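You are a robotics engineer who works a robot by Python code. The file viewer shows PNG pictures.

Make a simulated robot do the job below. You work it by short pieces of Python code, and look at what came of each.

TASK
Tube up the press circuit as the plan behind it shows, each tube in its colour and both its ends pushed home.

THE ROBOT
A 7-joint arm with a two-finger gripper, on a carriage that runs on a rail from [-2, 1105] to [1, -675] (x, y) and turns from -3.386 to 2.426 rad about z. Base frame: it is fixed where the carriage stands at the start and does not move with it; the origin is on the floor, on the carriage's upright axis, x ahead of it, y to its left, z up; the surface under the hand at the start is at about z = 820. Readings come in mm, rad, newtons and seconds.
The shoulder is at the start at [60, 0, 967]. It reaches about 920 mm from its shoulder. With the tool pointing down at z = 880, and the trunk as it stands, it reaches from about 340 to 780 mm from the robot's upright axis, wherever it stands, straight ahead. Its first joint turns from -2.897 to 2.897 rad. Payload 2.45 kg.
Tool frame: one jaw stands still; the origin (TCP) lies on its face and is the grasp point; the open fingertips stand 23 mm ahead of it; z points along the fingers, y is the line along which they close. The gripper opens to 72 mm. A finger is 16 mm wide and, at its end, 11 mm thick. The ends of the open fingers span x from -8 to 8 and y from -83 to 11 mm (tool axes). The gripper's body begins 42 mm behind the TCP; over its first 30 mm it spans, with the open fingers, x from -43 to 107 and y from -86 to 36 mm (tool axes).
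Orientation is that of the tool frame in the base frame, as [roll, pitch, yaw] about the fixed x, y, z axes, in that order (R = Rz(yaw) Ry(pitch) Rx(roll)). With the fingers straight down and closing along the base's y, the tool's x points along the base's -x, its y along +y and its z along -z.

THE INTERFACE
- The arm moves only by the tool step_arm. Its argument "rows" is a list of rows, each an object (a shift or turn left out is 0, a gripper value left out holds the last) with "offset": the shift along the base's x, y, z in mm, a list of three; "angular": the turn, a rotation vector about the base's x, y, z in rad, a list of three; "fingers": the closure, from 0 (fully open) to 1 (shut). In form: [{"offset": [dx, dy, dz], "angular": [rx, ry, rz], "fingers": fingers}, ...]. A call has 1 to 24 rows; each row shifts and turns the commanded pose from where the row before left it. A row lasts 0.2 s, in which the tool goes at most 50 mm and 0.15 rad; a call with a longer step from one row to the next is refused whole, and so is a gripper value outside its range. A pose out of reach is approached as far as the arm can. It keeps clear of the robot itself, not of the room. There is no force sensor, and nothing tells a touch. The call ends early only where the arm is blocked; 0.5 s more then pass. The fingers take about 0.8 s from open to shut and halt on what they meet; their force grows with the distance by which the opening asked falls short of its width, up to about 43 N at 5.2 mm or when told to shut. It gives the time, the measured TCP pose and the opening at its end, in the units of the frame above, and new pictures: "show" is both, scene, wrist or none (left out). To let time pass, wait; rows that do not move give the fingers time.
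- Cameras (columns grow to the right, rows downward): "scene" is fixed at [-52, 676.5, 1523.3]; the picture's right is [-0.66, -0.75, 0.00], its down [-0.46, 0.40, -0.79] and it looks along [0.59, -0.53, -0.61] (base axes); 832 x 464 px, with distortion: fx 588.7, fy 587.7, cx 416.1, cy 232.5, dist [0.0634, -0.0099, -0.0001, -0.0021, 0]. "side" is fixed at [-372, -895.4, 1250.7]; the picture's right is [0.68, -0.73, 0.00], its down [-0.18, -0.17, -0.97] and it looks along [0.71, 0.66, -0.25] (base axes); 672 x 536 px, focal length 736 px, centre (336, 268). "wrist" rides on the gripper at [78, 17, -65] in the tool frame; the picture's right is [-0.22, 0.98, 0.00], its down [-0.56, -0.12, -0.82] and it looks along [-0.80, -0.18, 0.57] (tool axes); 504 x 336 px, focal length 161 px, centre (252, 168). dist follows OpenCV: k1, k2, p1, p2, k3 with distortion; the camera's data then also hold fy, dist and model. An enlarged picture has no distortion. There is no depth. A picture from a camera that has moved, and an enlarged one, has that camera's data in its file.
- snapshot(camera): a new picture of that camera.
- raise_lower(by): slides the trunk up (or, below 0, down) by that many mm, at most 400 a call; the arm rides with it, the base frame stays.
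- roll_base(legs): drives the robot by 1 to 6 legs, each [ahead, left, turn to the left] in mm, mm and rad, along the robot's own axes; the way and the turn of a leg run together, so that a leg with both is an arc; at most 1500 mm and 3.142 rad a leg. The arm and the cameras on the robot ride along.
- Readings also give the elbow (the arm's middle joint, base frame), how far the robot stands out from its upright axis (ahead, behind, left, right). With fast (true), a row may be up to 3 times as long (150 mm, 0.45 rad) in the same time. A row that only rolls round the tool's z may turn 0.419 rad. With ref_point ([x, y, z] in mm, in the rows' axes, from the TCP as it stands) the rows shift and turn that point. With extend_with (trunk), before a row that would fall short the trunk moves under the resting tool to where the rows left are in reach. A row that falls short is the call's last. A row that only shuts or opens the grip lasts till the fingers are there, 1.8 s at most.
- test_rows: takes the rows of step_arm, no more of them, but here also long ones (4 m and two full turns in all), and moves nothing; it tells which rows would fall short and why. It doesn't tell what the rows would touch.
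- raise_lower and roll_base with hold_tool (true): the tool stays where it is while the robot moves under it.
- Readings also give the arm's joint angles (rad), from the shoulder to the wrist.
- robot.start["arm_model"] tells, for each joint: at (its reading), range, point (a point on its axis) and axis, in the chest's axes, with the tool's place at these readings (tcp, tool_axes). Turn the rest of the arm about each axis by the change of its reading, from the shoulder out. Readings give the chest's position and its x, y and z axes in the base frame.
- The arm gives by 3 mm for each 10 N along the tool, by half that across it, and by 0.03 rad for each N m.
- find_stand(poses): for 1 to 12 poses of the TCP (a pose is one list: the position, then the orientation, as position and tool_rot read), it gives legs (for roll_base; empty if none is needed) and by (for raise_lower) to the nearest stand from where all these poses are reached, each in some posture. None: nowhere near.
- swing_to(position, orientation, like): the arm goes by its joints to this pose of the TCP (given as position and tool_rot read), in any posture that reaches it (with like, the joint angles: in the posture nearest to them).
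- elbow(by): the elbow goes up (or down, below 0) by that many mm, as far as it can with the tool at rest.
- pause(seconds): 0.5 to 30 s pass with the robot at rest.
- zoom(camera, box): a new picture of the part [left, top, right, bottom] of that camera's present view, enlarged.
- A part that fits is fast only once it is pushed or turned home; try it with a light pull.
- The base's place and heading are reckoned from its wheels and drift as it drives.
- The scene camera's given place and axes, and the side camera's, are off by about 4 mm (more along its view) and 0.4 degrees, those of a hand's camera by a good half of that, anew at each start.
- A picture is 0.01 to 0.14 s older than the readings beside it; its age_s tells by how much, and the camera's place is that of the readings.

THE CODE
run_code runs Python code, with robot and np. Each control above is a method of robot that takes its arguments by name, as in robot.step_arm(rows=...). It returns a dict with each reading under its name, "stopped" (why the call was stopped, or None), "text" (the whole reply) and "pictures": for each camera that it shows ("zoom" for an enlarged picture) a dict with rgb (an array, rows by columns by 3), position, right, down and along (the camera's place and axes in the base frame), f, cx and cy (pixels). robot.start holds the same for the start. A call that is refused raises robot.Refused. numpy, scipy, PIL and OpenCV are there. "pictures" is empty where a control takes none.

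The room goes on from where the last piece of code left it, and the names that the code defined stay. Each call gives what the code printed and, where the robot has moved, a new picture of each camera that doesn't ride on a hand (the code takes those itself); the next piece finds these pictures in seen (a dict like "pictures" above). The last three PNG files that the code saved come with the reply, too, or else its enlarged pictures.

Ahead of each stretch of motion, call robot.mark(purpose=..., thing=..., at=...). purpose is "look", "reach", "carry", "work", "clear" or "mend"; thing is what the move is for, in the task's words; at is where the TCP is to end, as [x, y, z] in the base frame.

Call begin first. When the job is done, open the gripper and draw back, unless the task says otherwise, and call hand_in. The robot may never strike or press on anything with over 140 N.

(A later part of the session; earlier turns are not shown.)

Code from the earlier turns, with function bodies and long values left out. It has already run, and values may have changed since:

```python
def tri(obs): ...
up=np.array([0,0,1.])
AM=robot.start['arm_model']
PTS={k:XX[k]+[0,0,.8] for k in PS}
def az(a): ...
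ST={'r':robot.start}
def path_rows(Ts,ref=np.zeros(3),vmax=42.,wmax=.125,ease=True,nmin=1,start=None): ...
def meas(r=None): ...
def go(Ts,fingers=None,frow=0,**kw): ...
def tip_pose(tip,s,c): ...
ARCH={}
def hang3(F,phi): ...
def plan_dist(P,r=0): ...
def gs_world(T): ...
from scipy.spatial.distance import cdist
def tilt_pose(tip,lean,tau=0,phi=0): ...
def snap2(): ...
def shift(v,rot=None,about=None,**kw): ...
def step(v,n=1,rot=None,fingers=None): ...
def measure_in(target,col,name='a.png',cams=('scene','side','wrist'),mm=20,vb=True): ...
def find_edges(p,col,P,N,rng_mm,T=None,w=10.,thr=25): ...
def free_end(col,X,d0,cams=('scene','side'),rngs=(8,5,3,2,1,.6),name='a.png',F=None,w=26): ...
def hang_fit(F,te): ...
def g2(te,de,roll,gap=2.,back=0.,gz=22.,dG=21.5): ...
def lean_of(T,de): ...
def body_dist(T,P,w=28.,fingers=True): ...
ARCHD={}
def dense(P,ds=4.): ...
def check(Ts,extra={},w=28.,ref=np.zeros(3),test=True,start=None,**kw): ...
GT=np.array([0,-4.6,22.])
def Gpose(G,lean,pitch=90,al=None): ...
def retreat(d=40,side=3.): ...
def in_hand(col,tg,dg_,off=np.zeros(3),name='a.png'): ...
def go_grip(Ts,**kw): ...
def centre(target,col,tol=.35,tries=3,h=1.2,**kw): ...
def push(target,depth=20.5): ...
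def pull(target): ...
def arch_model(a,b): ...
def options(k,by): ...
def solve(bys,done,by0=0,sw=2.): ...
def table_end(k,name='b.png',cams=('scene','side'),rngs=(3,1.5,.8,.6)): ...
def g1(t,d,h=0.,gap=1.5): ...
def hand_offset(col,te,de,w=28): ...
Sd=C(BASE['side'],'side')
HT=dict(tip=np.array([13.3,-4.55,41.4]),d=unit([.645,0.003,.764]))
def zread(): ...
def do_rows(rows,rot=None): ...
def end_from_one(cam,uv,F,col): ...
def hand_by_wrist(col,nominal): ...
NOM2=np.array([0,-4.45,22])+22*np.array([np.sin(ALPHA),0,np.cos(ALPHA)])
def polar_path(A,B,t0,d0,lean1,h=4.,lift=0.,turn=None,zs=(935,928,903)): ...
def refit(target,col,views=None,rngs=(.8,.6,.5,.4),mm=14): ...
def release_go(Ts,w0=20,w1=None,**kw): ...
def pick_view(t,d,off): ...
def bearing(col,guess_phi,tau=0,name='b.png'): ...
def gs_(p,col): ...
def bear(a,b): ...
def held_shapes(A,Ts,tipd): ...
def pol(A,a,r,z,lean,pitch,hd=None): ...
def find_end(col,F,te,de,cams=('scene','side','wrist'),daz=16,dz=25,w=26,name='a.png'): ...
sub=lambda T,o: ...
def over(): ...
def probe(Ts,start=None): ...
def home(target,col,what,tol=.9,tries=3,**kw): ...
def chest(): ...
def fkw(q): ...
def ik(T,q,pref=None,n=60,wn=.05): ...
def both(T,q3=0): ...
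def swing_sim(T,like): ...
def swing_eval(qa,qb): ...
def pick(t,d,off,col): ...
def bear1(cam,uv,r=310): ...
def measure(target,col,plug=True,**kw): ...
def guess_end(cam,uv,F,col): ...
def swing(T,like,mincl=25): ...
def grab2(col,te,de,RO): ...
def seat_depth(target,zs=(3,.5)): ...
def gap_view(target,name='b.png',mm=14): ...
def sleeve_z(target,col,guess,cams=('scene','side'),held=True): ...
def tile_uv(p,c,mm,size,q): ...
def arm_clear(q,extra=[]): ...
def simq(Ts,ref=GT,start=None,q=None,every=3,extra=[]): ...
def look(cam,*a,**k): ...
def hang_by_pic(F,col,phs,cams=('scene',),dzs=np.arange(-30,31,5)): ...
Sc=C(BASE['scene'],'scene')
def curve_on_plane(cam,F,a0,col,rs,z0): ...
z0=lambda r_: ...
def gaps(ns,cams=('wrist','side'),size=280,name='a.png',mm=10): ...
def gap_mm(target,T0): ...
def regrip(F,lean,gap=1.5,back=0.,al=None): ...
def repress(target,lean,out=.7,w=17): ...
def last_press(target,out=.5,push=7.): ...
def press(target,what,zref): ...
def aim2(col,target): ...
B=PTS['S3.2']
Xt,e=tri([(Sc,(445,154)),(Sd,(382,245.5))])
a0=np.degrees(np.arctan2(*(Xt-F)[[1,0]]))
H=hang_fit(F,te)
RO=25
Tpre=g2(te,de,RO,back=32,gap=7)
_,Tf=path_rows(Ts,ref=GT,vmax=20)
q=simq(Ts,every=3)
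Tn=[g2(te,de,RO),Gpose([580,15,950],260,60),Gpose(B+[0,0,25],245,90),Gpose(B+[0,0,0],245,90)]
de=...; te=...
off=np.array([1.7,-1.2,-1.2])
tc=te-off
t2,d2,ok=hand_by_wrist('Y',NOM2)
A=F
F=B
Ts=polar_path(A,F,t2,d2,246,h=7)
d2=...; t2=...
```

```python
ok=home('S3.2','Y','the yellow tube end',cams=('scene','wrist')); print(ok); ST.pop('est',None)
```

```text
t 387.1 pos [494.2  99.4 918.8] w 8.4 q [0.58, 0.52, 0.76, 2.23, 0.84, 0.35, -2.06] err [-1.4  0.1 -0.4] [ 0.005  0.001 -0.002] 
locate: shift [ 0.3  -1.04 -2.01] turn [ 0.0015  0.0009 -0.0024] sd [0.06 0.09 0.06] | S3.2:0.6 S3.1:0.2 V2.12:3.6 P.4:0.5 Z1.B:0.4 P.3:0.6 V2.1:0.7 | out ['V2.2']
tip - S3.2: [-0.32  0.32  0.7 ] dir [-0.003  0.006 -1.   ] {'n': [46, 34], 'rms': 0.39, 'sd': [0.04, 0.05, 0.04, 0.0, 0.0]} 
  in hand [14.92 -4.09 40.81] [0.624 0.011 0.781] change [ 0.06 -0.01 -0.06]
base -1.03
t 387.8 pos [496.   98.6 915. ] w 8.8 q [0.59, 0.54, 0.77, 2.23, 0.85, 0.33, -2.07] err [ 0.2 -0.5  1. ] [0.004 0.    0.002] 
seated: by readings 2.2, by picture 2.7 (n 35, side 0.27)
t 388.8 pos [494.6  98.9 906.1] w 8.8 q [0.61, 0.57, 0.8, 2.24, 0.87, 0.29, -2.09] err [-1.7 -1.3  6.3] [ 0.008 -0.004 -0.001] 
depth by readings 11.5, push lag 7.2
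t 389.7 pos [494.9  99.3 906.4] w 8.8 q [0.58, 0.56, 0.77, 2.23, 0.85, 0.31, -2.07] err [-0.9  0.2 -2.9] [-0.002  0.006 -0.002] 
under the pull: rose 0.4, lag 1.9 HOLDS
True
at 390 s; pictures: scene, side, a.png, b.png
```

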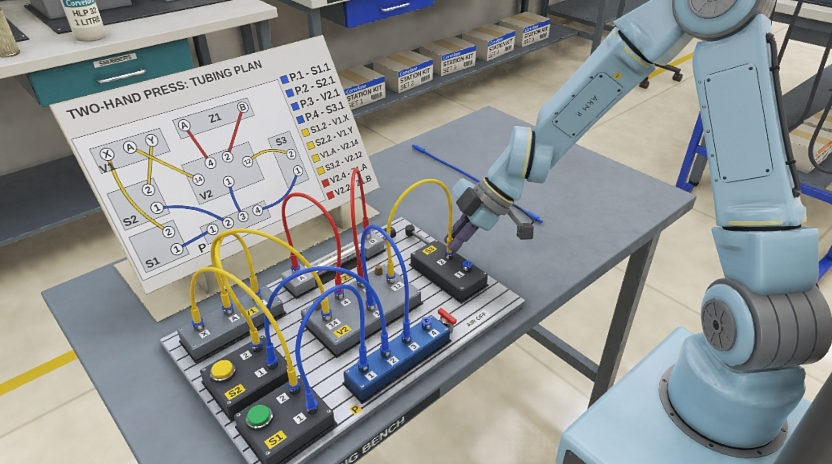

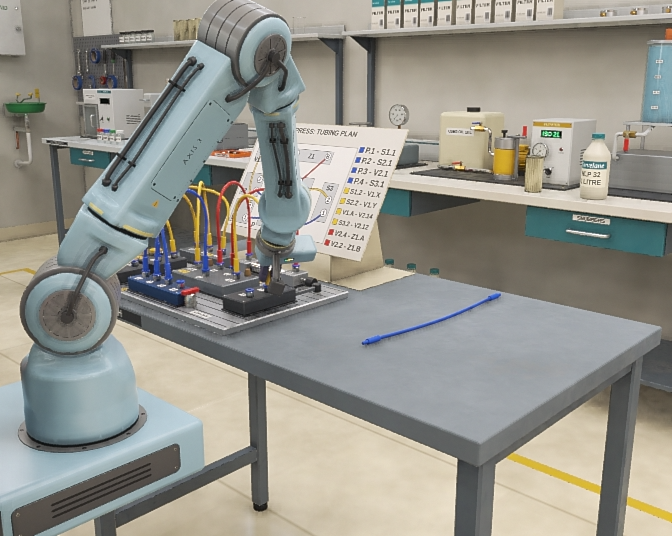

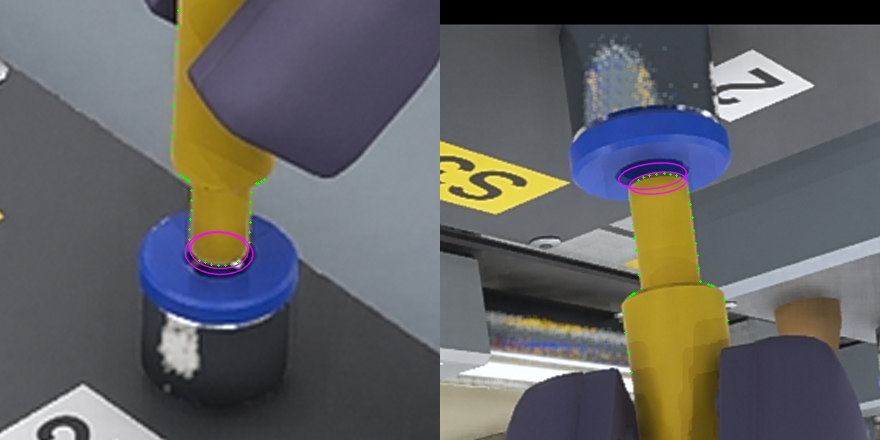

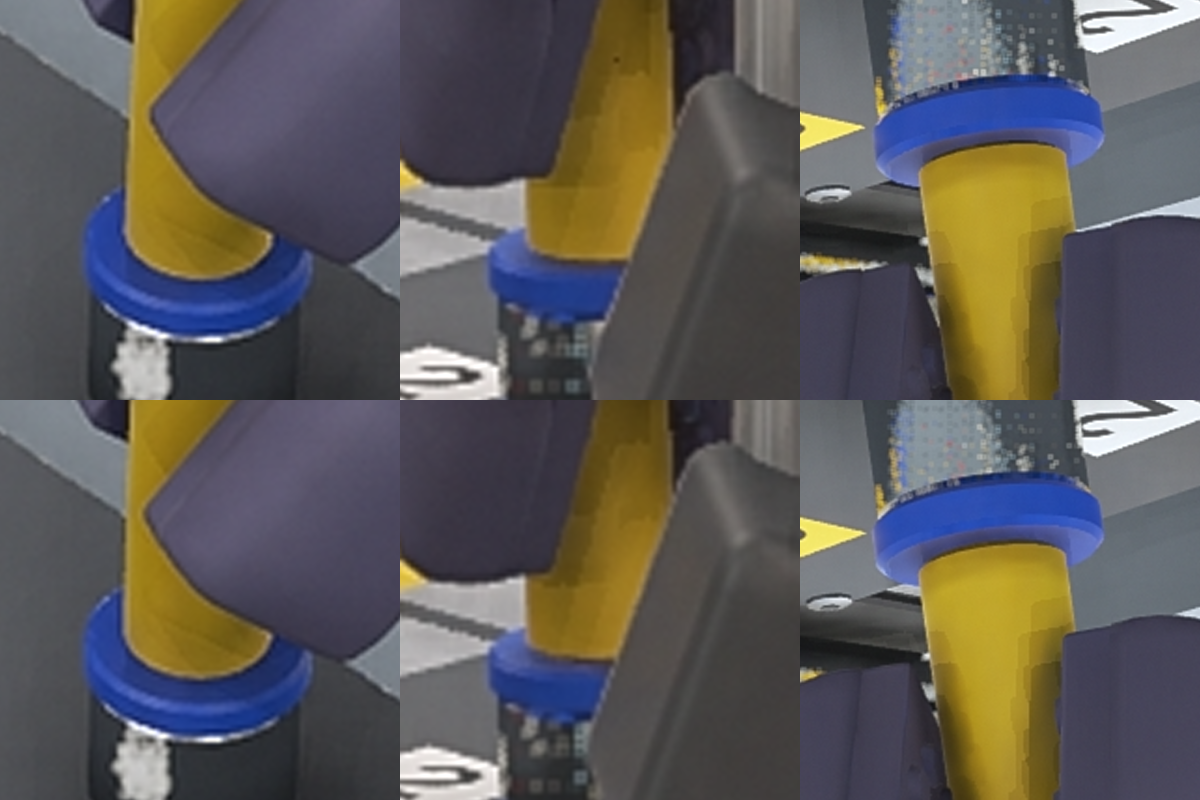

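```python
ARCHD['y4']=ARCH['y4']; ALLP=np.vstack([dense(v,8) for v in ARCHD.values()])
F=PTS['P.4']
for lean in(175,185,195,205):
    T=tilt_pose(F-11*up,lean); W=gs_world(T); print(lean,{k:(round(body_dist(T,dense(v),18)[0]),body_dist(T,dense(v),18)[1]) for k,v in ARCHD.items() if k in('b2','b3')},[round(body_dist(T,dense(hang3(F,ph)[6:]),9)[0]) for ph in(265,278,290)],'D %.0f'%np.linalg.norm(T[0]-181.6*T[1][:,2]-[60,-11,967]),both(T,.8)[:1])
print([(ph,cdist(dense(hang3(F,ph)),dense(ARCH['y4'])).min().round(0)) for ph in(270,280,290,300)])
t,d=table_end('B2n',rngs=(6,4,3,1.5,.8,.6))
Ts=[retreat(14,3),retreat(45,5),Gpose([495,-20,940],220,55),Gpose([510,-105,910],190,18),g1(t,d,55,3),g1(t,d,25,2.5)]
ok=check(Ts,ref=GT,w=20,vmax=45,wmax=.135); q=simq(Ts,every=3)
if ok:
    robot.mark(purpose='reach',thing='last blue tube on the bench',at=g1(t,d)[0].round(0).tolist())
    r=release_go(Ts,20,ref=GT,vmax=45,wmax=.135)
    if not r['stopped']: t,d=table_end('B2n',None); off=hand_offset('B',t,d,20); pick_view(t,d,off)
```

```text
175 {'b2': (46, 'body'), 'b3': (12, 'motor')} [13, 16, 19] D 367 [[-0.26, 0.52, 0.8, 2.33, -1.9, 1.08, 2.11]]
185 {'b2': (53, 'body'), 'b3': (14, 'motor')} [10, 14, 16] D 350 [[-0.21, 0.49, 0.8, 2.38, -2.01, 0.95, 2.11]]
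195 {'b2': (59, 'fix'), 'b3': (18, 'motor')} [8, 11, 14] D 335 [[-0.15, 0.46, 0.8, 2.43, -2.14, 0.82, 2.12]]
205 {'b2': (58, 'fix'), 'b3': (18, 'fix')} [5, 9, 12] D 325 [[-0.09, 0.44, 0.8, 2.46, -2.3, 0.7, 2.14]]
[(270, np.float64(97.0)), (280, np.float64(71.0)), (290, np.float64(43.0)), (300, np.float64(14.0))]
B2n [ 495.3 -138.9  824.5] [-0.998  0.065  0.002] [51, 62] 0.21 moved [-0.4  4.1  0.2]
17 rows; plan 192; lowest 865; y4 2(fix@0%)
every row is in reach
0 [ 0.59  0.55  0.77  2.23  0.85  0.32 -2.07] 0.000 D 397 arm axis to tubes 143
3 [ 0.44  0.31  0.47  2.2   0.49  0.59 -1.71] 0.000 D 407 arm axis to tubes 198
6 [ 0.17  0.29  0.15  2.08 -0.01  0.77 -1.15] 0.000 D 441 arm axis to tubes 204
9 [ 0.05  0.39 -0.01  1.91 -0.33  1.1  -0.89] 0.000 D 489 arm axis to tubes 206
12 [ 0.02  0.57 -0.11  1.7  -0.51  1.48 -0.83] 0.000 D 542 arm axis to tubes 220
15 [ 0.05  0.79 -0.18  1.46 -0.67  1.91 -0.91] 0.000 D 598 arm axis to tubes 234
18 [ 0.1   0.98 -0.21  1.31 -0.74  2.14 -0.97] 0.000 D 628 arm axis to tubes 224
t 394.0 pos [ 535.2 -133.8  867.3] w 19.9 q [0.1, 0.98, -0.19, 1.31, -0.75, 2.13, -0.96] err [0.4 0.1 1.5] [-0.001 -0.005  0.004] 
B2n [ 495.2 -138.9  824.5] [-0.998  0.068  0.001] [63, 62] 0.27 moved [-0.   0.1 -0. ]
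hand offset [ 2.35 -0.23  0.41] [46] 0.31
at 394 s; pictures: scene, side, b.png, a.png
```

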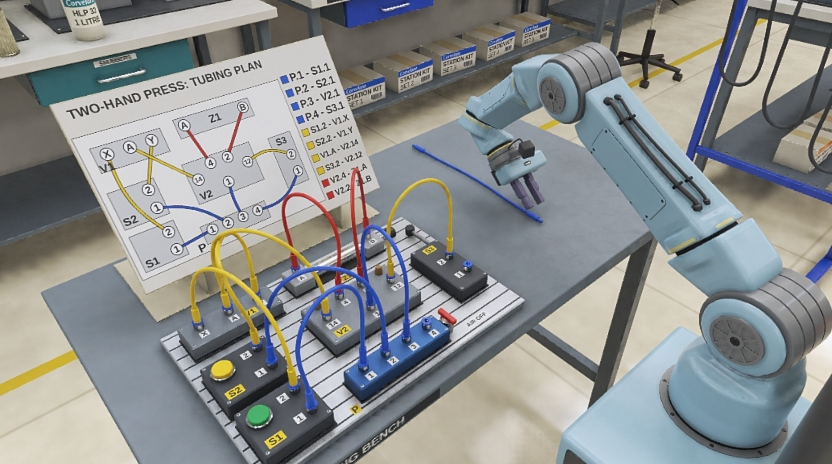

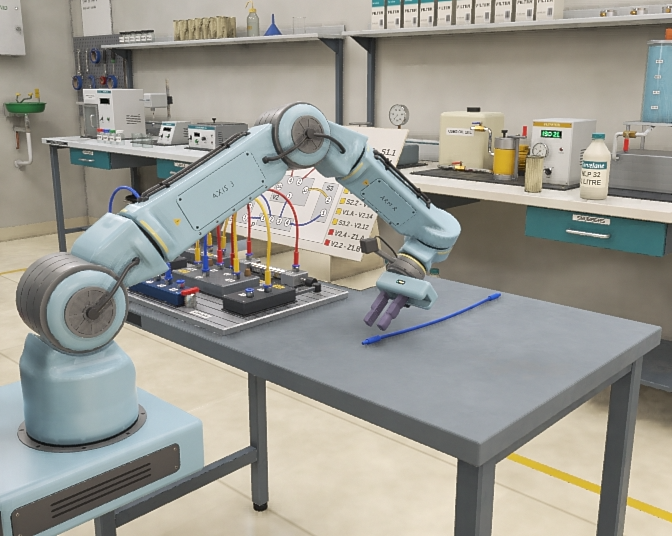

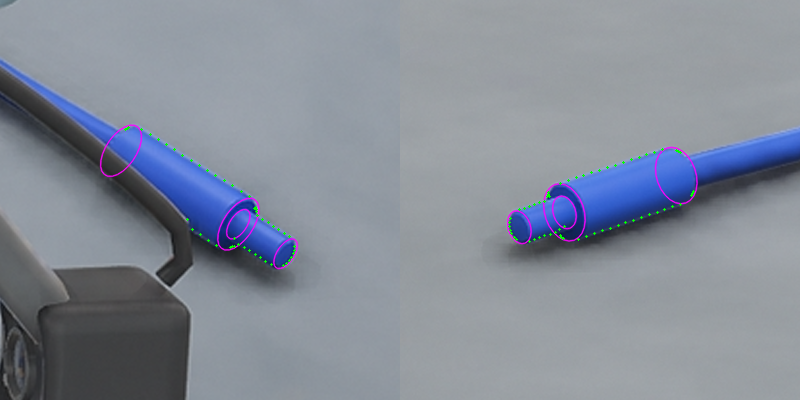

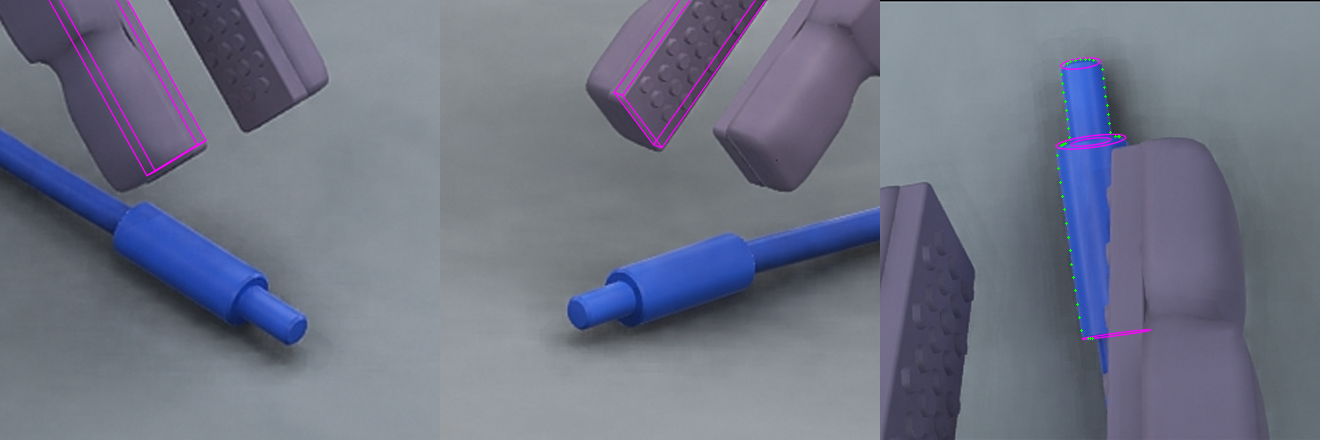

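```python
off=np.array([2.,-.2,-.2]); t2,d2,ok=pick(t,d,off,'B')
Ts=[tilt_pose([505,-140,880],176,77,-4),tilt_pose([520,-135,1005],177,62,-14),tilt_pose([505,-80,1065],176,53,-72),tilt_pose([455,40,1045],180,32,-90),tilt_pose([415,180,965],187,8,-86)]
q=simq(Ts+[tilt_pose(F+[0,0,5],188)],ref=HT['tip'],every=3)
if ok and check(Ts,w=9,ref=HT['tip'],vmax=45,wmax=.13) and probe(Ts+[tilt_pose(F+[0,0,5],188),tilt_pose(F-[0,0,20],188)]):
    robot.mark(purpose='carry',thing='last blue tube, first end, to P.4',at=tilt_pose(F,188)[0].round(0).tolist())
    go(Ts,ref=HT['tip'],vmax=45,wmax=.13)
```

```text
t 395.8 pos [ 531.2 -134.   840.4] w 8.9 q [0.11, 1.01, -0.19, 1.32, -0.7, 2.06, -0.91] err [-1.4  0.8 -0.4] [-0.001 -0.002 -0.001] 
in hand [12.03 -4.54 39.94] [0.643 0.001 0.766] [38] 0.35
0 [ 0.11  1.01 -0.19  1.32 -0.7   2.07 -0.91] 0.000 D 626 arm axis to tubes 220
3 [ 0.13  0.77 -0.18  1.4  -0.57  1.91 -0.85] 0.000 D 611 arm axis to tubes 273
6 [ 0.21  0.58 -0.16  1.36 -0.44  1.96 -0.9 ] 0.000 D 618 arm axis to tubes 347
9 [ 0.3   0.42 -0.15  1.51 -0.08  1.75 -0.88] 0.000 D 586 arm axis to tubes 396
12 [ 0.37  0.28 -0.15  1.76  0.34  1.52 -0.94] 0.000 D 528 arm axis to tubes 414
15 [ 0.29  0.04 -0.1   2.15  0.79  1.04 -1.07] 0.000 D 421 arm axis to tubes 359
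18 [ 0.1  -0.14  0.12  2.41  1.15  0.45 -1.06] 0.000 D 340 arm axis to tubes 295
21 [-0.06 -0.03  0.47  2.48  1.42 -0.15 -0.89] 0.000 D 320 arm axis to tubes 246
24 [-0.31  0.33  0.61  2.42  1.51 -0.72 -0.58] 0.000 D 337 arm axis to tubes 159
25 [-0.35  0.38  0.6   2.41  1.52 -0.78 -0.54] 0.000 D 342 arm axis to tubes 150
21 rows; plan 189; lowest 840; 
every row is in reach
every row is in reach
t 400.7 pos [ 394.9  177.8 1004.5] w 8.9 q [-0.0, 0.01, 0.62, 2.47, 1.52, -0.26, -0.92] err [-3.6  0.6  1. ] [ 0.003 -0.    -0.002]
at 401 s; pictures: scene, side, c.png
```

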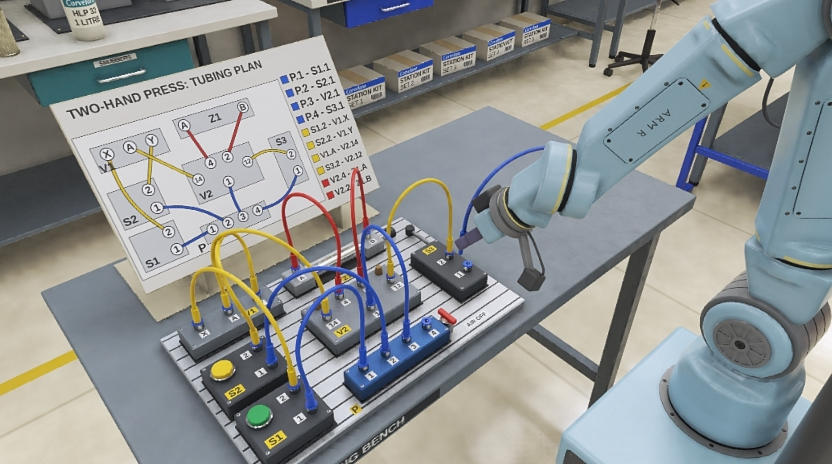

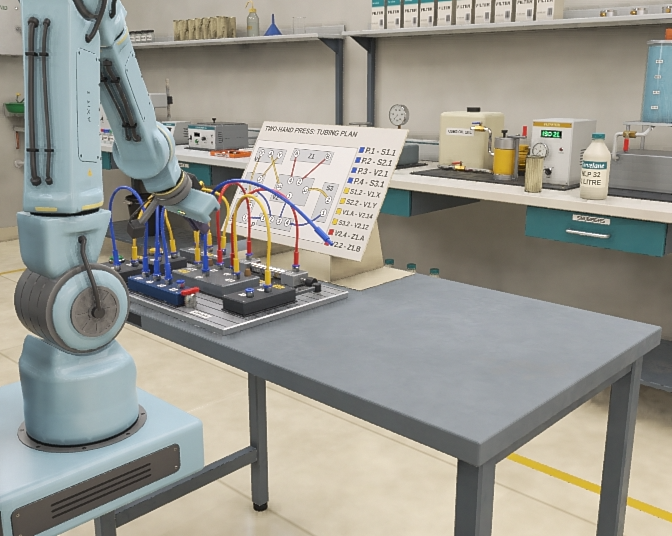

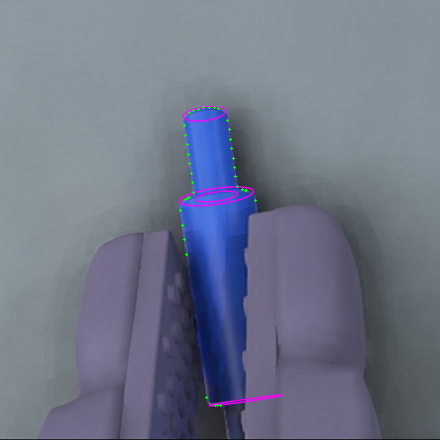

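```python
bear1('side',(334,247),310)
Tn=[tilt_pose(F+[-1,-16,46],188,2,-84),tilt_pose(F+[0,-2,20],188),tilt_pose(F+[0,-.5,6.5],188)]
q=simq(Tn,ref=HT['tip'],every=2)
if check(Tn,w=9,ref=HT['tip'],vmax=32) and probe(Tn+[tilt_pose(F-[0,0,21],188)]):
    go(Tn,ref=HT['tip'],vmax=32); t2,d2=measure('P.4','B',rngs=(1.8,1.2,.8,.6))
    gaps(['P.3','P.2','P.1','V2.1','V2.12','S3.2'],name='b.png');
```

```text
end [ 437. -129.  997.] bearing 274
end [723. 143. 907.] bearing 353
0 [ 0.    0.01  0.62  2.47  1.51 -0.26 -0.92] 0.000 D 323 arm axis to tubes 230
2 [-0.11  0.15  0.7   2.44  1.59 -0.51 -0.81] 0.000 D 333 arm axis to tubes 196
4 [-0.25  0.36  0.71  2.4   1.58 -0.79 -0.61] 0.000 D 344 arm axis to tubes 156
5 [-0.27  0.4   0.7   2.41  1.55 -0.82 -0.55] 0.000 D 342 arm axis to tubes 151
5 rows; plan 332; lowest 898; b3 19(motor@100%)
every row is in reach
every row is in reach
t 404.9 pos [392.2 253.7 919.9] w 8.9 q [-0.27, 0.4, 0.71, 2.41, 1.55, -0.84, -0.55] err [-0.1  1.3 -0.3] [-0.001 -0.003  0.002] 
locate: shift [ 1.01  0.35 -1.01] turn [-0.0032 -0.0015 -0.0004] sd [0.06 0.06 0.06] | P.4:2.4 P.3:1.8 P.2:0.8 P.1:0.8 S3.1:1.2 V2.14:1.5 | out ['V2.1', 'S1.2']
tip - P.4: [ 0.39 -0.14  5.74] dir [-0.01  -0.001 -1.   ] {'n': [10, 30, 33], 'rms': 0.48, 'sd': [0.06, 0.06, 0.04, 0.0, 0.0]} 
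  in hand [12.39 -4.31 39.36] [0.651 0.005 0.759] change [-0.68  0.14  0.21]
at 407 s; pictures: scene, side, a.png, b.png
```

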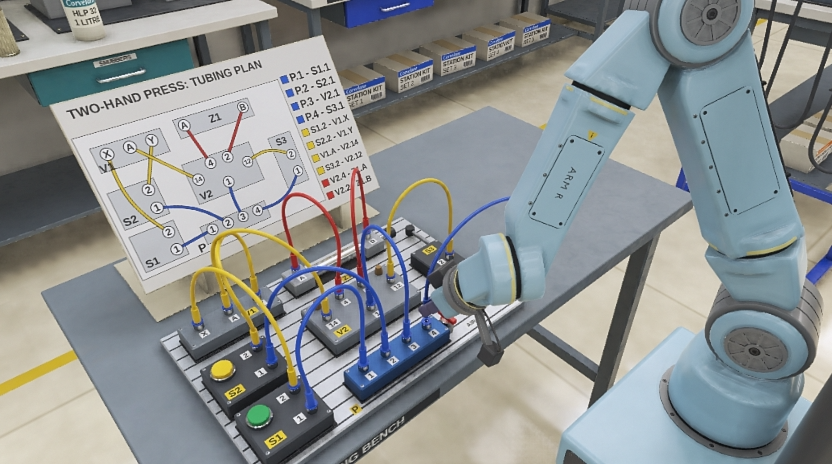

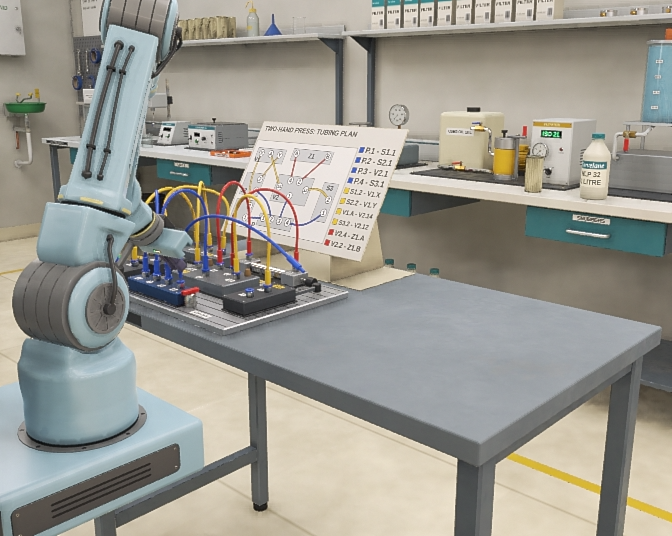

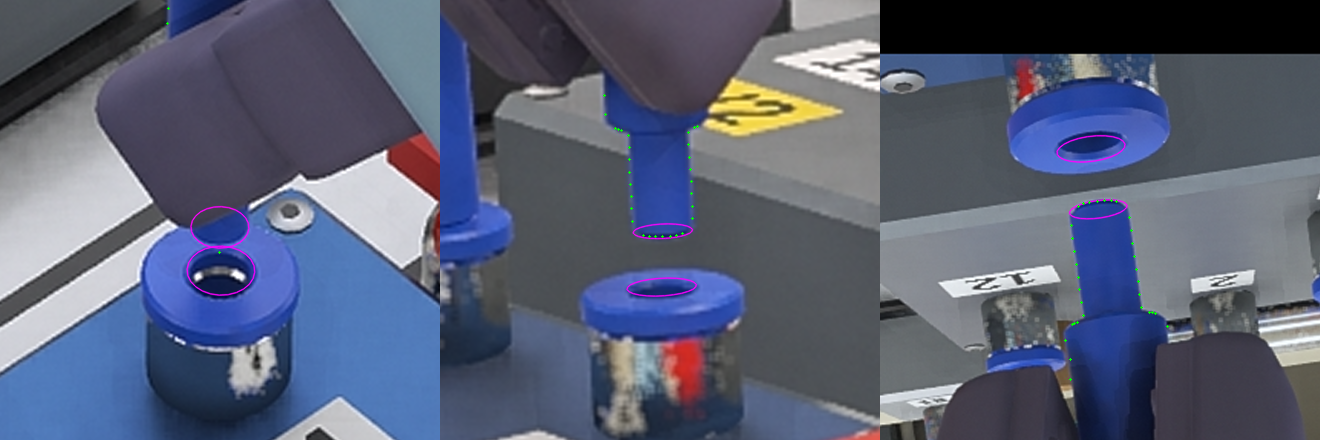

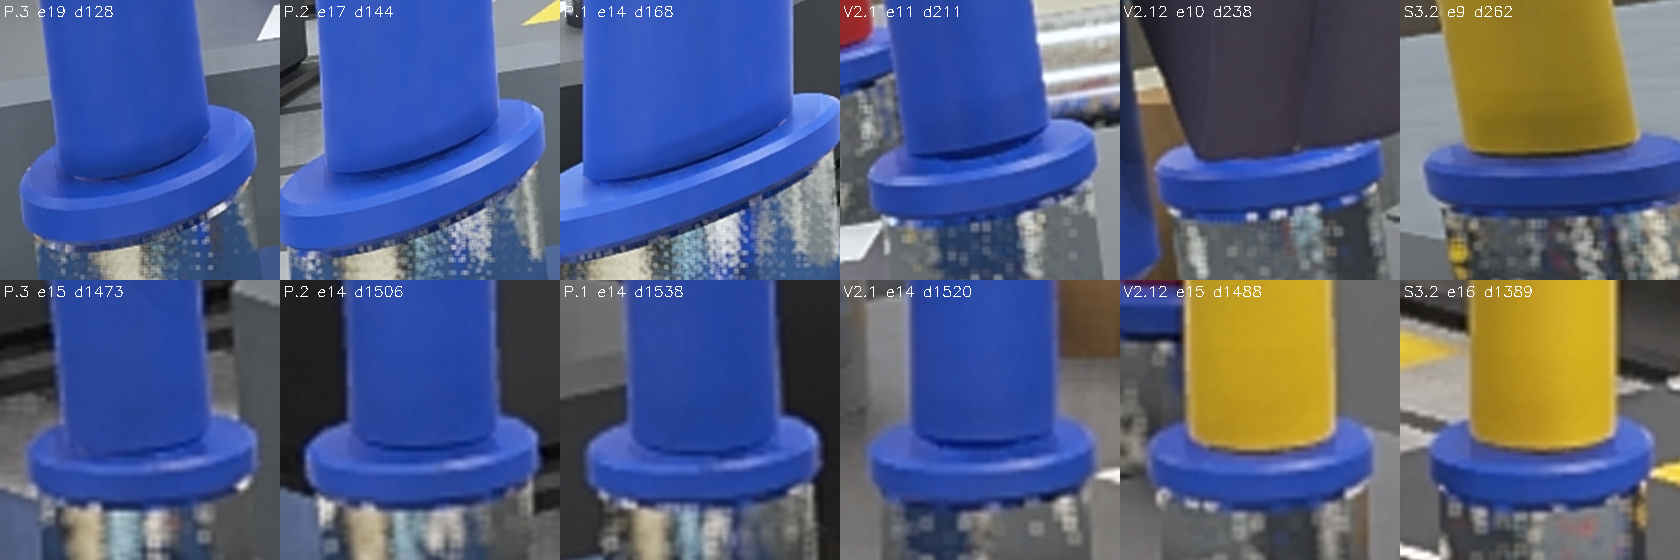

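```python
ok=home('P.4','B','the blue tube end',plug=False); print(ok); ST.pop('est',None)
```

```text
t 407.2 pos [392.6 252.8 915.4] w 8.9 q [-0.27, 0.42, 0.71, 2.41, 1.53, -0.85, -0.53] err [ 0.5  0.4 -0.4] [ 0.    -0.003  0.001] 
locate: shift [ 1.51  0.19 -0.85] turn [-0.0033 -0.0032 -0.0007] sd [0.29 0.11 0.14] | P.4:0.2 P.3:0.1 S3.1:0.1 | out ['P.2', 'P.1', 'V2.1', 'V2.14', 'S1.2']
tip - P.4: [ 0.72 -0.23  1.49] dir [-0.008 -0.001 -1.   ]
base -0.06
t 407.9 pos [392.  253.1 910.7] w 8.9 q [-0.28, 0.43, 0.7, 2.42, 1.51, -0.87, -0.49] err [0.3 0.5 0.9] [ 0.    -0.011  0.001] 
seated: by readings 3.0, by picture 3.0 (n 24, side -0.10)
t 409.0 pos [391.4 253.5 902.7] w 8.9 q [-0.28, 0.47, 0.71, 2.43, 1.48, -0.92, -0.43] err [-1.5  0.8  7.1] [-0.001 -0.021  0.001] 
depth by readings 11.8, push lag 6.9
t 410.4 pos [391.8 253.1 902.5] w 8.9 q [-0.27, 0.46, 0.72, 2.42, 1.5, -0.89, -0.47] err [ 0.1  0.5 -2.3] [0.001 0.001 0.003] 
under the pull: rose 0.3, lag 2.0 HOLDS
True
at 410 s; pictures: scene, side, a.png, b.png
```

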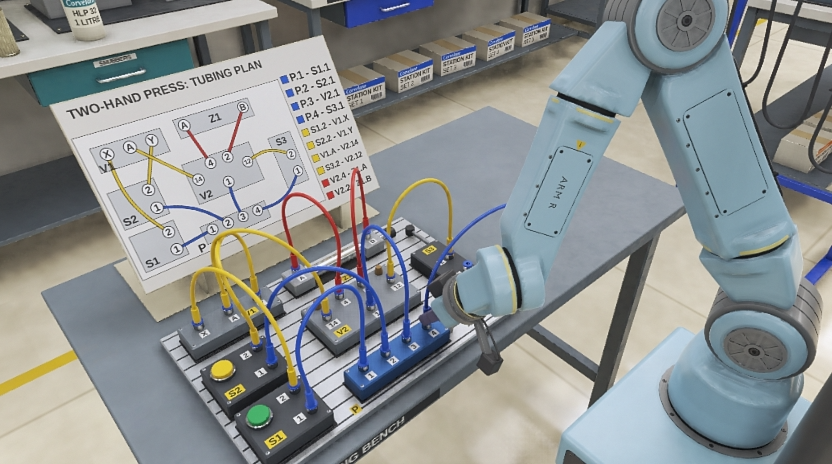

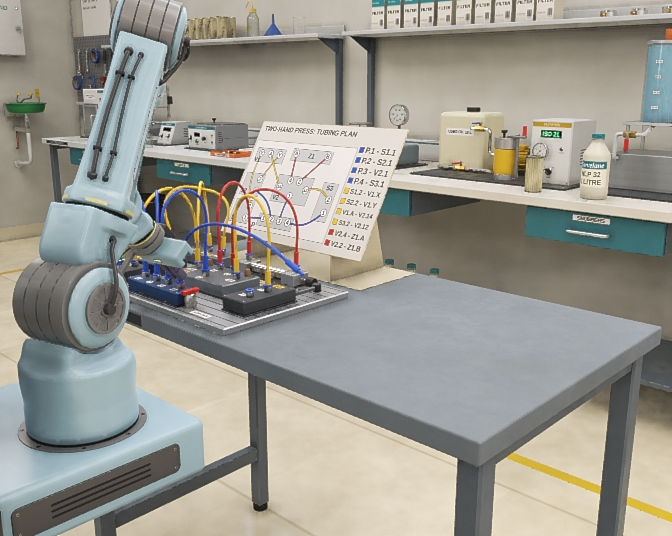

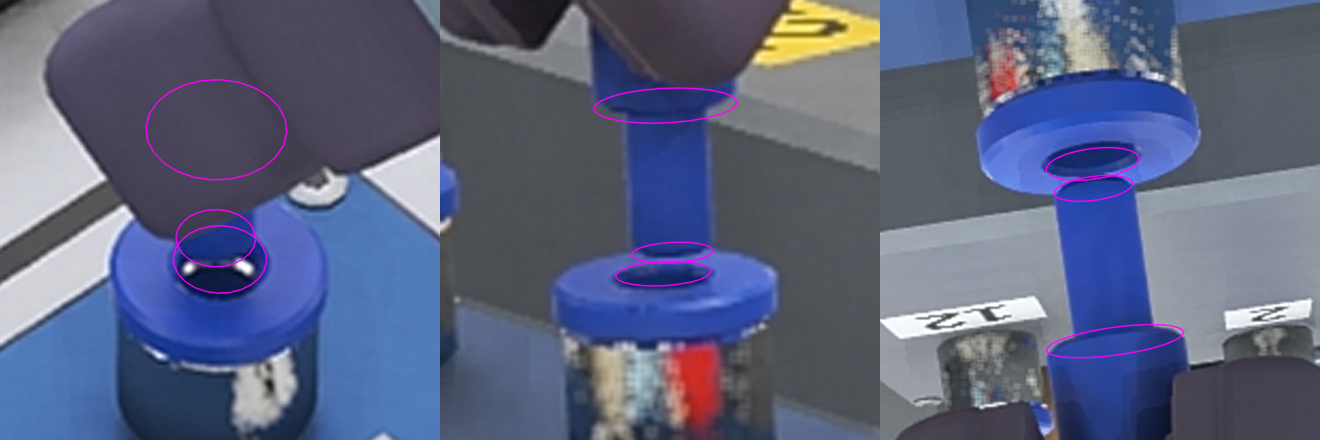

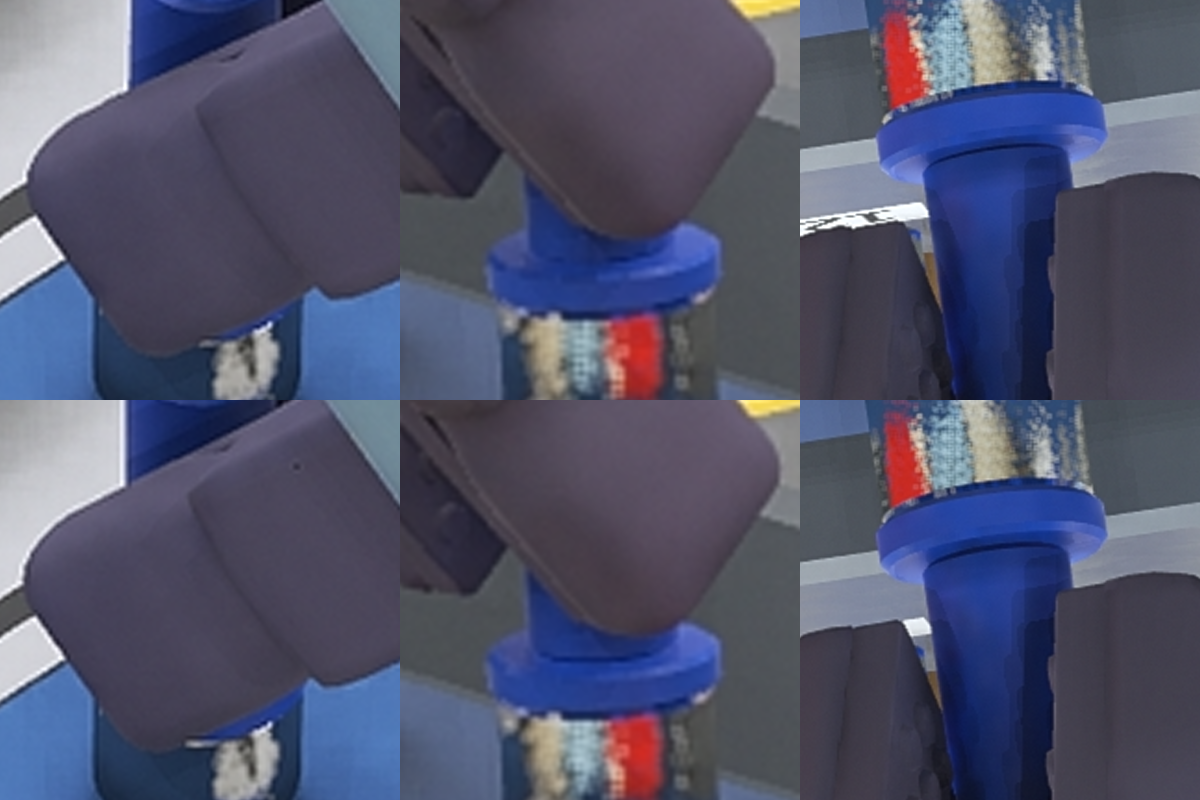

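```python
F=PTS['P.4']; B=PTS['S3.1']
te,de=guess_end('side',(307,277),F,'B'); H=hang_fit(F,te)
RO=18; Tpre=g2(te,de,RO,back=34,gap=7)
Ts=[retreat(14,3),retreat(45,5),Gpose([365,130,985],218,66),(Tpre[0]+[-25,25,18],Tpre[1]),Tpre]
_,Tf=path_rows(Ts,ref=GT,vmax=20); print([round(body_dist(T,dense(H[5:-6]),26)[0]) for T in Tf])
q=simq(Ts,every=2); Tn=[g2(te,de,RO),Gpose([450,20,950],256,60),Gpose(B+[0,0,25],252,90),Gpose(B+[0,0,0],252,90)]; simq(Tn,start=Tpre,q=q,every=3)
ok=check(Ts,{'hang':H[5:-6]},ref=GT,w=26) and probe(Ts+Tn)
for lean in(235,250,265):
    T=tip_pose(B-11*up,-up,az(lean)); print(lean,body_dist(T,dense(ARCH['y4']),18))
```

```text
guess [461. -44. 927.] az -80 misfit 0.6
[456.8 -38.6 930.5] [ 0.139 -0.857 -0.496] [61] 0.4
[15, 21, 23, 25, 29, 34, 37, 38, 38, 38, 38, 36, 34, 31, 29, 27, 26, 28, 31, 31, 32, 34]
0 [-0.26  0.45  0.72  2.42  1.5  -0.88 -0.48] 0.000 D 338 arm axis to tubes 147
2 [-0.2   0.25  0.79  2.43  1.73 -0.68 -0.84] 0.000 D 335 arm axis to tubes 188
4 [ 0.16  0.05  0.9   2.43  2.45 -0.35 -2.03] 0.000 D 335 arm axis to tubes 220
6 [ 0.28 -0.07  0.74  2.4  -2.86 -0.52  3.02] 0.000 D 344 arm axis to tubes 255
8 [ 0.3  -0.07  0.65  2.36 -2.85 -0.71  2.81] 0.000 D 356 arm axis to tubes 250
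10 [ 0.32 -0.05  0.65  2.34 -3.   -0.79  2.75] 0.000 D 363 arm axis to tubes 246
12 [ 0.33 -0.03  0.66  2.33  3.1  -0.83  2.7 ] 0.000 D 368 arm axis to tubes 239
14 [ 0.34  0.    0.65  2.32  2.91 -0.86  2.64] 0.000 D 370 arm axis to tubes 231
16 [ 0.38  0.08  0.61  2.3   2.67 -0.82  2.57] 0.000 D 374 arm axis to tubes 214
17 [ 0.38  0.11  0.59  2.3   2.61 -0.8   2.59] 0.000 D 377 arm axis to tubes 205
0 [ 0.38  0.11  0.59  2.3   2.61 -0.8   2.59] 0.000 D 377 arm axis to tubes 205
3 [ 0.48  0.22  0.65  2.23  2.86 -0.75  2.41] 0.000 D 397 arm axis to tubes 190
6 [ 0.7   0.28  0.81  2.18 -2.94 -0.79  2.1 ] 0.000 D 413 arm axis to tubes 209
9 [ 0.8   0.5   1.03  2.28 -2.74 -0.41  1.82] 0.000 D 382 arm axis to tubes 170
11 [ 0.82  0.71  1.07  2.34 -2.79 -0.17  1.65] 0.000 D 363 arm axis to tubes 160
17 rows; plan 296; lowest 883; b3 18(fix@1%), hang 15(motor@0%)
every row is in reach
every row is in reach
235 (np.float64(19.782231852348914), 'mov')
250 (np.float64(15.17717154825533), 'mov')
265 (np.float64(14.318457356312361), 'mov')
at 410 s; pictures: scene, side, a.png
```

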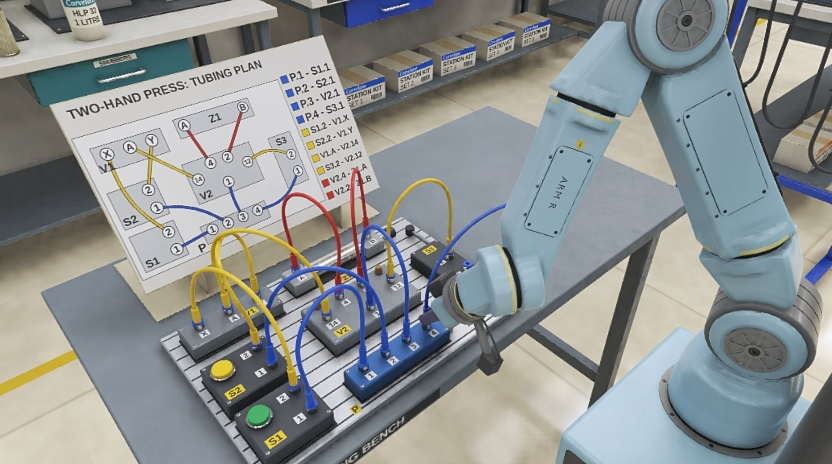

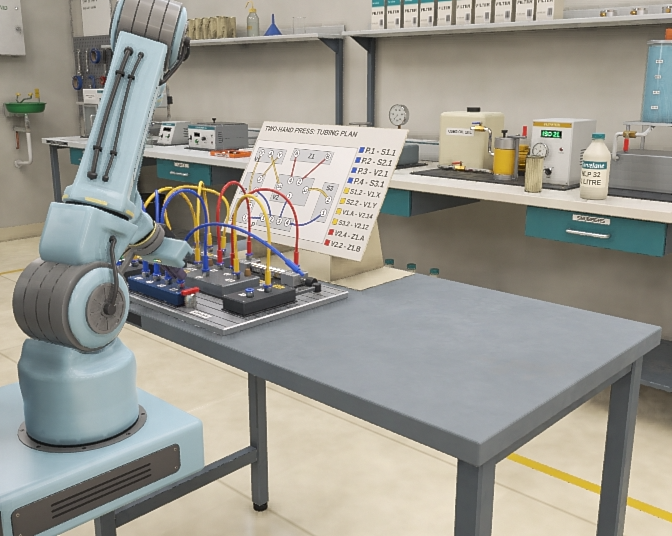

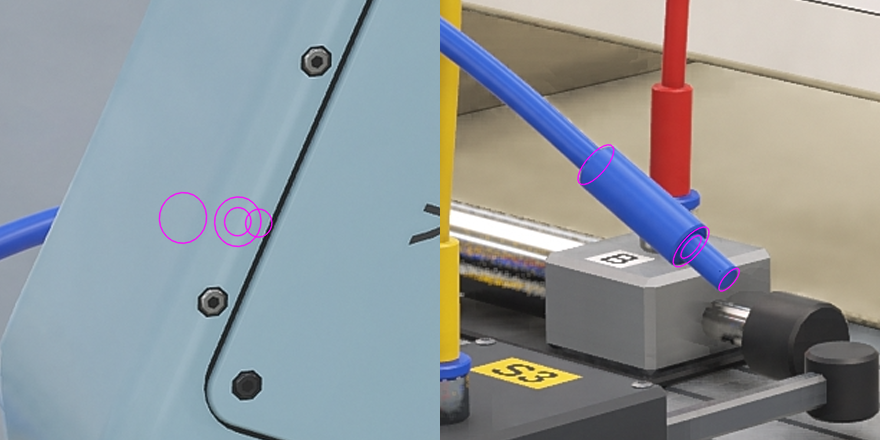

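```python
q0=np.array(ST['r']['joint angles']); Ta=retreat(45,5); qa,e=ik(Ta,q0); Tb=(Tpre[0]+[-22,10,22],Tpre[1])
ALLP_=ALLP.copy(); ALLP=np.vstack([ALLP_,dense(H,8)]); res=[]
for q3 in(-.2,.1,.4):
    qb,e=ik(Tb,[.05+q3*.7,.05,q3,2.3,-.5,.8,-.6],q3); print(qb.round(2),round(e,4),np.round(swing_eval(qa,qb),1)); res.append(qb)
qb=res[1]; Tm=[]
for s_ in(.2,.35,.5,.65,.8):
    p,R,_,_=fkw(qa+(qb-qa)*s_); Tm.append((p,R)); print(s_,(p+R@GT).round(0),R[:,2].round(2),'tube %.0f'%body_dist((p,R),dense(H[5:]),26)[0])
ALLP=ALLP_
Ts=[retreat(14,3),Ta]+Tm+[Tb,Tpre]
q=simq(Ts,every=2); simq(Tn,start=Tpre,q=q,every=4); ok=check(Ts,{'hang':H[5:-6]},ref=GT,w=26)
```

```text
[-1.53  0.49 -0.2   2.99 -1.49  2.9   2.64] 0.0 [ -0.6 323.  916.8 174.9   0.  672.3   5. ]
[ 2.09 -1.3   1.4   2.99  1.69  0.57  1.85] 0.0001 [  -2.   323.   916.8  320.8    0.  1075.7    5.1]
[ 2.09 -1.3   1.4   2.99  1.68  0.58  1.85] 0.0 [  -2.   323.   916.8  321.2    0.  1076.9    5.1]
0.2 [ 391.  -32. 1080.] [ 0.5  -0.72 -0.48] tube 77
0.35 [ 237. -124. 1142.] [-0.13 -0.88 -0.45] tube 185
0.5 [ 114.  -66. 1141.] [-0.57 -0.54 -0.62] tube 266
0.65 [ 122.   40. 1101.] [-0.5  -0.13 -0.85] tube 249
0.8 [ 237.   82. 1052.] [-0.14 -0.03 -0.99] tube 149
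0 [-0.88  0.84  1.16  3.1  -0.09 -1.89  2.55] 0.000 D 338 arm axis to tubes 147
2 [-0.96  0.7   1.17  3.1   0.25 -1.83  2.33] 0.000 D 338 arm axis to tubes 191
4 [-0.97  0.6   1.15  3.09  0.4  -1.65  2.23] 0.000 D 341 arm axis to tubes 212
6 [-0.93  0.5   1.09  3.12  0.43 -1.51  2.21] 0.000 D 332 arm axis to tubes 228
8 [-0.86  0.42  1.02 -3.14  0.42 -1.4   2.21] 0.000 D 324 arm axis to tubes 244
10 [-0.78  0.38  0.94  3.13  0.38 -1.3   2.22] 0.000 D 327 arm axis to tubes 259
12 [-0.72  0.39  0.9   3.07  0.37 -1.16  2.22] 0.000 D 346 arm axis to tubes 263
14 [-0.68  0.34  0.88  3.05  0.38 -0.98  2.21] 0.000 D 353 arm axis to tubes 275
16 [-0.63  0.26  0.87  3.06  0.38 -0.78  2.19] 0.000 D 350 arm axis to tubes 302
18 [-0.57  0.18  0.88  3.07  0.38 -0.59  2.18] 0.000 D 346 arm axis to tubes 326
20 [-0.52  0.15  0.9   3.08  0.4  -0.42  2.23] 0.000 D 344 arm axis to tubes 339
22 [-0.48  0.08  0.93  3.09  0.43 -0.24  2.27] 0.000 D 341 arm axis to tubes 359
24 [-0.42  0.03  0.97  3.08  0.46 -0.07  2.32] 0.000 D 342 arm axis to tubes 377
26 [-0.38  0.02  0.97  3.05  0.53  0.03  2.43] 0.000 D 354 arm axis to tubes 385
28 [-0.4   0.03  0.98  3.02  0.74  0.    2.73] 0.000 D 363 arm axis to tubes 385
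30 [-0.35  0.02  1.05  3.02  1.04 -0.16  3.1 ] 0.000 D 363 arm axis to tubes 385
32 [-0.24 -0.02  1.14  3.04  1.3  -0.35 -2.89] 0.000 D 357 arm axis to tubes 390
34 [-0.08 -0.03  1.26  3.04  1.52 -0.58 -2.62] 0.000 D 357 arm axis to tubes 382
36 [ 0.09  0.02  1.41  3.02  1.71 -0.87 -2.33] 0.000 D 362 arm axis to tubes 357
38 [ 0.25  0.07  1.56  3.01  1.81 -1.16 -2.04] 0.000 D 365 arm axis to tubes 328
40 [ 0.46  0.17  1.72  3.    1.77 -1.48 -1.74] 0.000 D 368 arm axis to tubes 291
42 [ 0.81  0.37  2.1   2.98  1.44 -1.74 -1.2 ] 0.000 D 374 arm axis to tubes 244
44 [ 0.64  0.71  2.09  2.97  0.83 -1.6  -0.63] 0.000 D 377 arm axis to tubes 205
0 [ 0.64  0.71  2.09  2.97  0.83 -1.6  -0.63] 0.000 D 377 arm axis to tubes 205
4 [ 0.69  0.94  2.16  2.88  1.04 -1.6  -0.69] 0.000 D 406 arm axis to tubes 198
8 [ 0.73  1.17  2.26  2.91  1.26 -1.9  -0.55] 0.000 D 396 arm axis to tubes 187
11 [ 0.61  1.3   2.06  3.02  1.23 -2.37 -0.37] 0.000 D 363 arm axis to tubes 160
44 rows; plan 296; lowest 883; b3 18(fix@0%), hang 15(motor@0%)
would fall short: row 10, 11, 12, 13, 14, 15, 16, 17, 18, 19, 20, 21, 22 (row 10: the arm would meet the robot's body; short by 8.0 mm and 0.052 rad; another posture of the arm reaches the last pose; with extend_with the robot looks for a place from which the rows are in reach)
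at 410 s; pictures: scene, side
```

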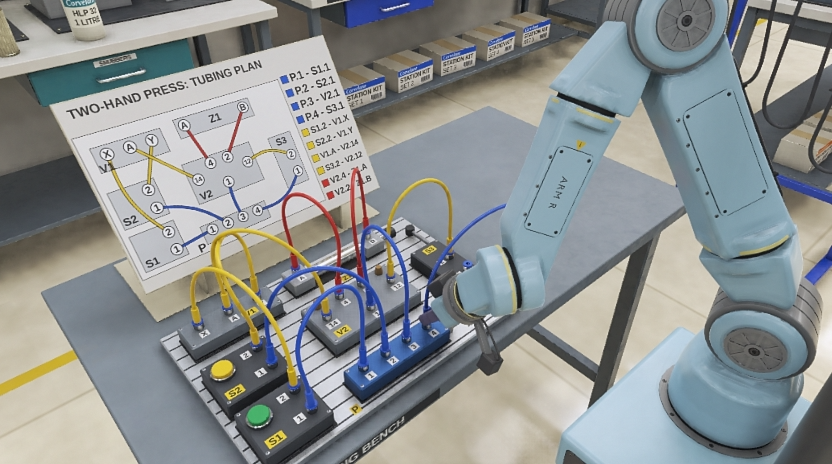

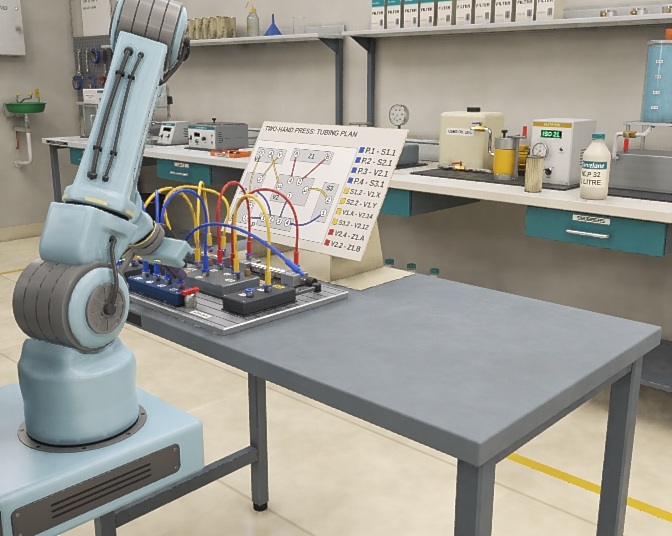

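```python
q0=np.array(AM['at']); q_now=np.array(ST['r']['joint angles']); print(fkw(q_now)[0].round(1),meas()[0])
Ta=retreat(45,5); qa,e=ik(Ta,q_now); Tb=(Tpre[0]+[-22,10,22],Tpre[1]); print(qa.round(2))
ALLP_=ALLP.copy(); ALLP=np.vstack([ALLP_,dense(H,8)]); QB=[]
for q3 in(-.2,.1,.4):
    qb,e=ik(Tb,[.05+q3*.7,.05,q3,2.3,-.5,.8,-.6],q3); print(qb.round(2),round(e,4),np.round(swing_eval(qa,qb),1)); QB.append(qb)
ALLP=ALLP_
for qb in QB:
    print(qb.round(2))
    for s_ in(.2,.35,.5,.65,.8):
        p,R,_,_=fkw(qa+(qb-qa)*s_); print('  ',s_,(p+R@GT).round(0),R[:,2].round(2),'tube %.0f'%body_dist((p,R),dense(H[5:]),26)[0])
```

```text
[391.3 253.8 902.8] [391.8 253.1 902.5]
[-0.28  0.31  0.76  2.44  1.66 -0.82 -0.59]
[-0.41  0.01 -0.2   2.31 -0.82  0.83 -1.09] 0.0 [ -7.4 306.7 916.8  44.9   0.  326.1   1.9]
[-0.12  0.01  0.1   2.31 -0.82  0.83 -1.09] 0.0 [ -8.4 306.6 916.8  47.    0.  327.5   1.9]
[ 0.18  0.02  0.4   2.31 -0.83  0.84 -1.08] 0.0 [ -9.1 307.7 916.8  49.7   0.  329.2   1.9]
[-0.41  0.01 -0.2   2.31 -0.82  0.83 -1.09]
   0.2 [406. 272. 940.] [ 0.61  0.3  -0.74] tube -6
   0.35 [414. 266. 948.] [ 0.53  0.38 -0.76] tube -4
   0.5 [416. 237. 950.] [ 0.44  0.36 -0.82] tube -4
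   0.65 [417. 184. 952.] [ 0.36  0.24 -0.9 ] tube -7
   0.8 [418. 109. 960.] [ 0.31  0.03 -0.95] tube -7
[-0.12  0.01  0.1   2.31 -0.82  0.83 -1.09]
   0.2 [406. 272. 942.] [ 0.6   0.31 -0.73] tube -5
   0.35 [414. 266. 951.] [ 0.52  0.39 -0.76] tube -3
   0.5 [416. 237. 954.] [ 0.43  0.38 -0.82] tube -3
   0.65 [417. 184. 954.] [ 0.36  0.26 -0.9 ] tube -7
   0.8 [418. 109. 961.] [ 0.3   0.05 -0.95] tube -7
[ 0.18  0.02  0.4   2.31 -0.83  0.84 -1.08]
   0.2 [406. 272. 945.] [ 0.6   0.32 -0.73] tube -5
   0.35 [414. 266. 956.] [ 0.52  0.41 -0.75] tube -3
   0.5 [416. 237. 958.] [ 0.43  0.4  -0.81] tube -1
   0.65 [416. 184. 958.] [ 0.35  0.28 -0.89] tube -7
   0.8 [417. 109. 962.] [ 0.3   0.06 -0.95] tube -7
at 410 s; pictures: none, as the robot has not moved
```

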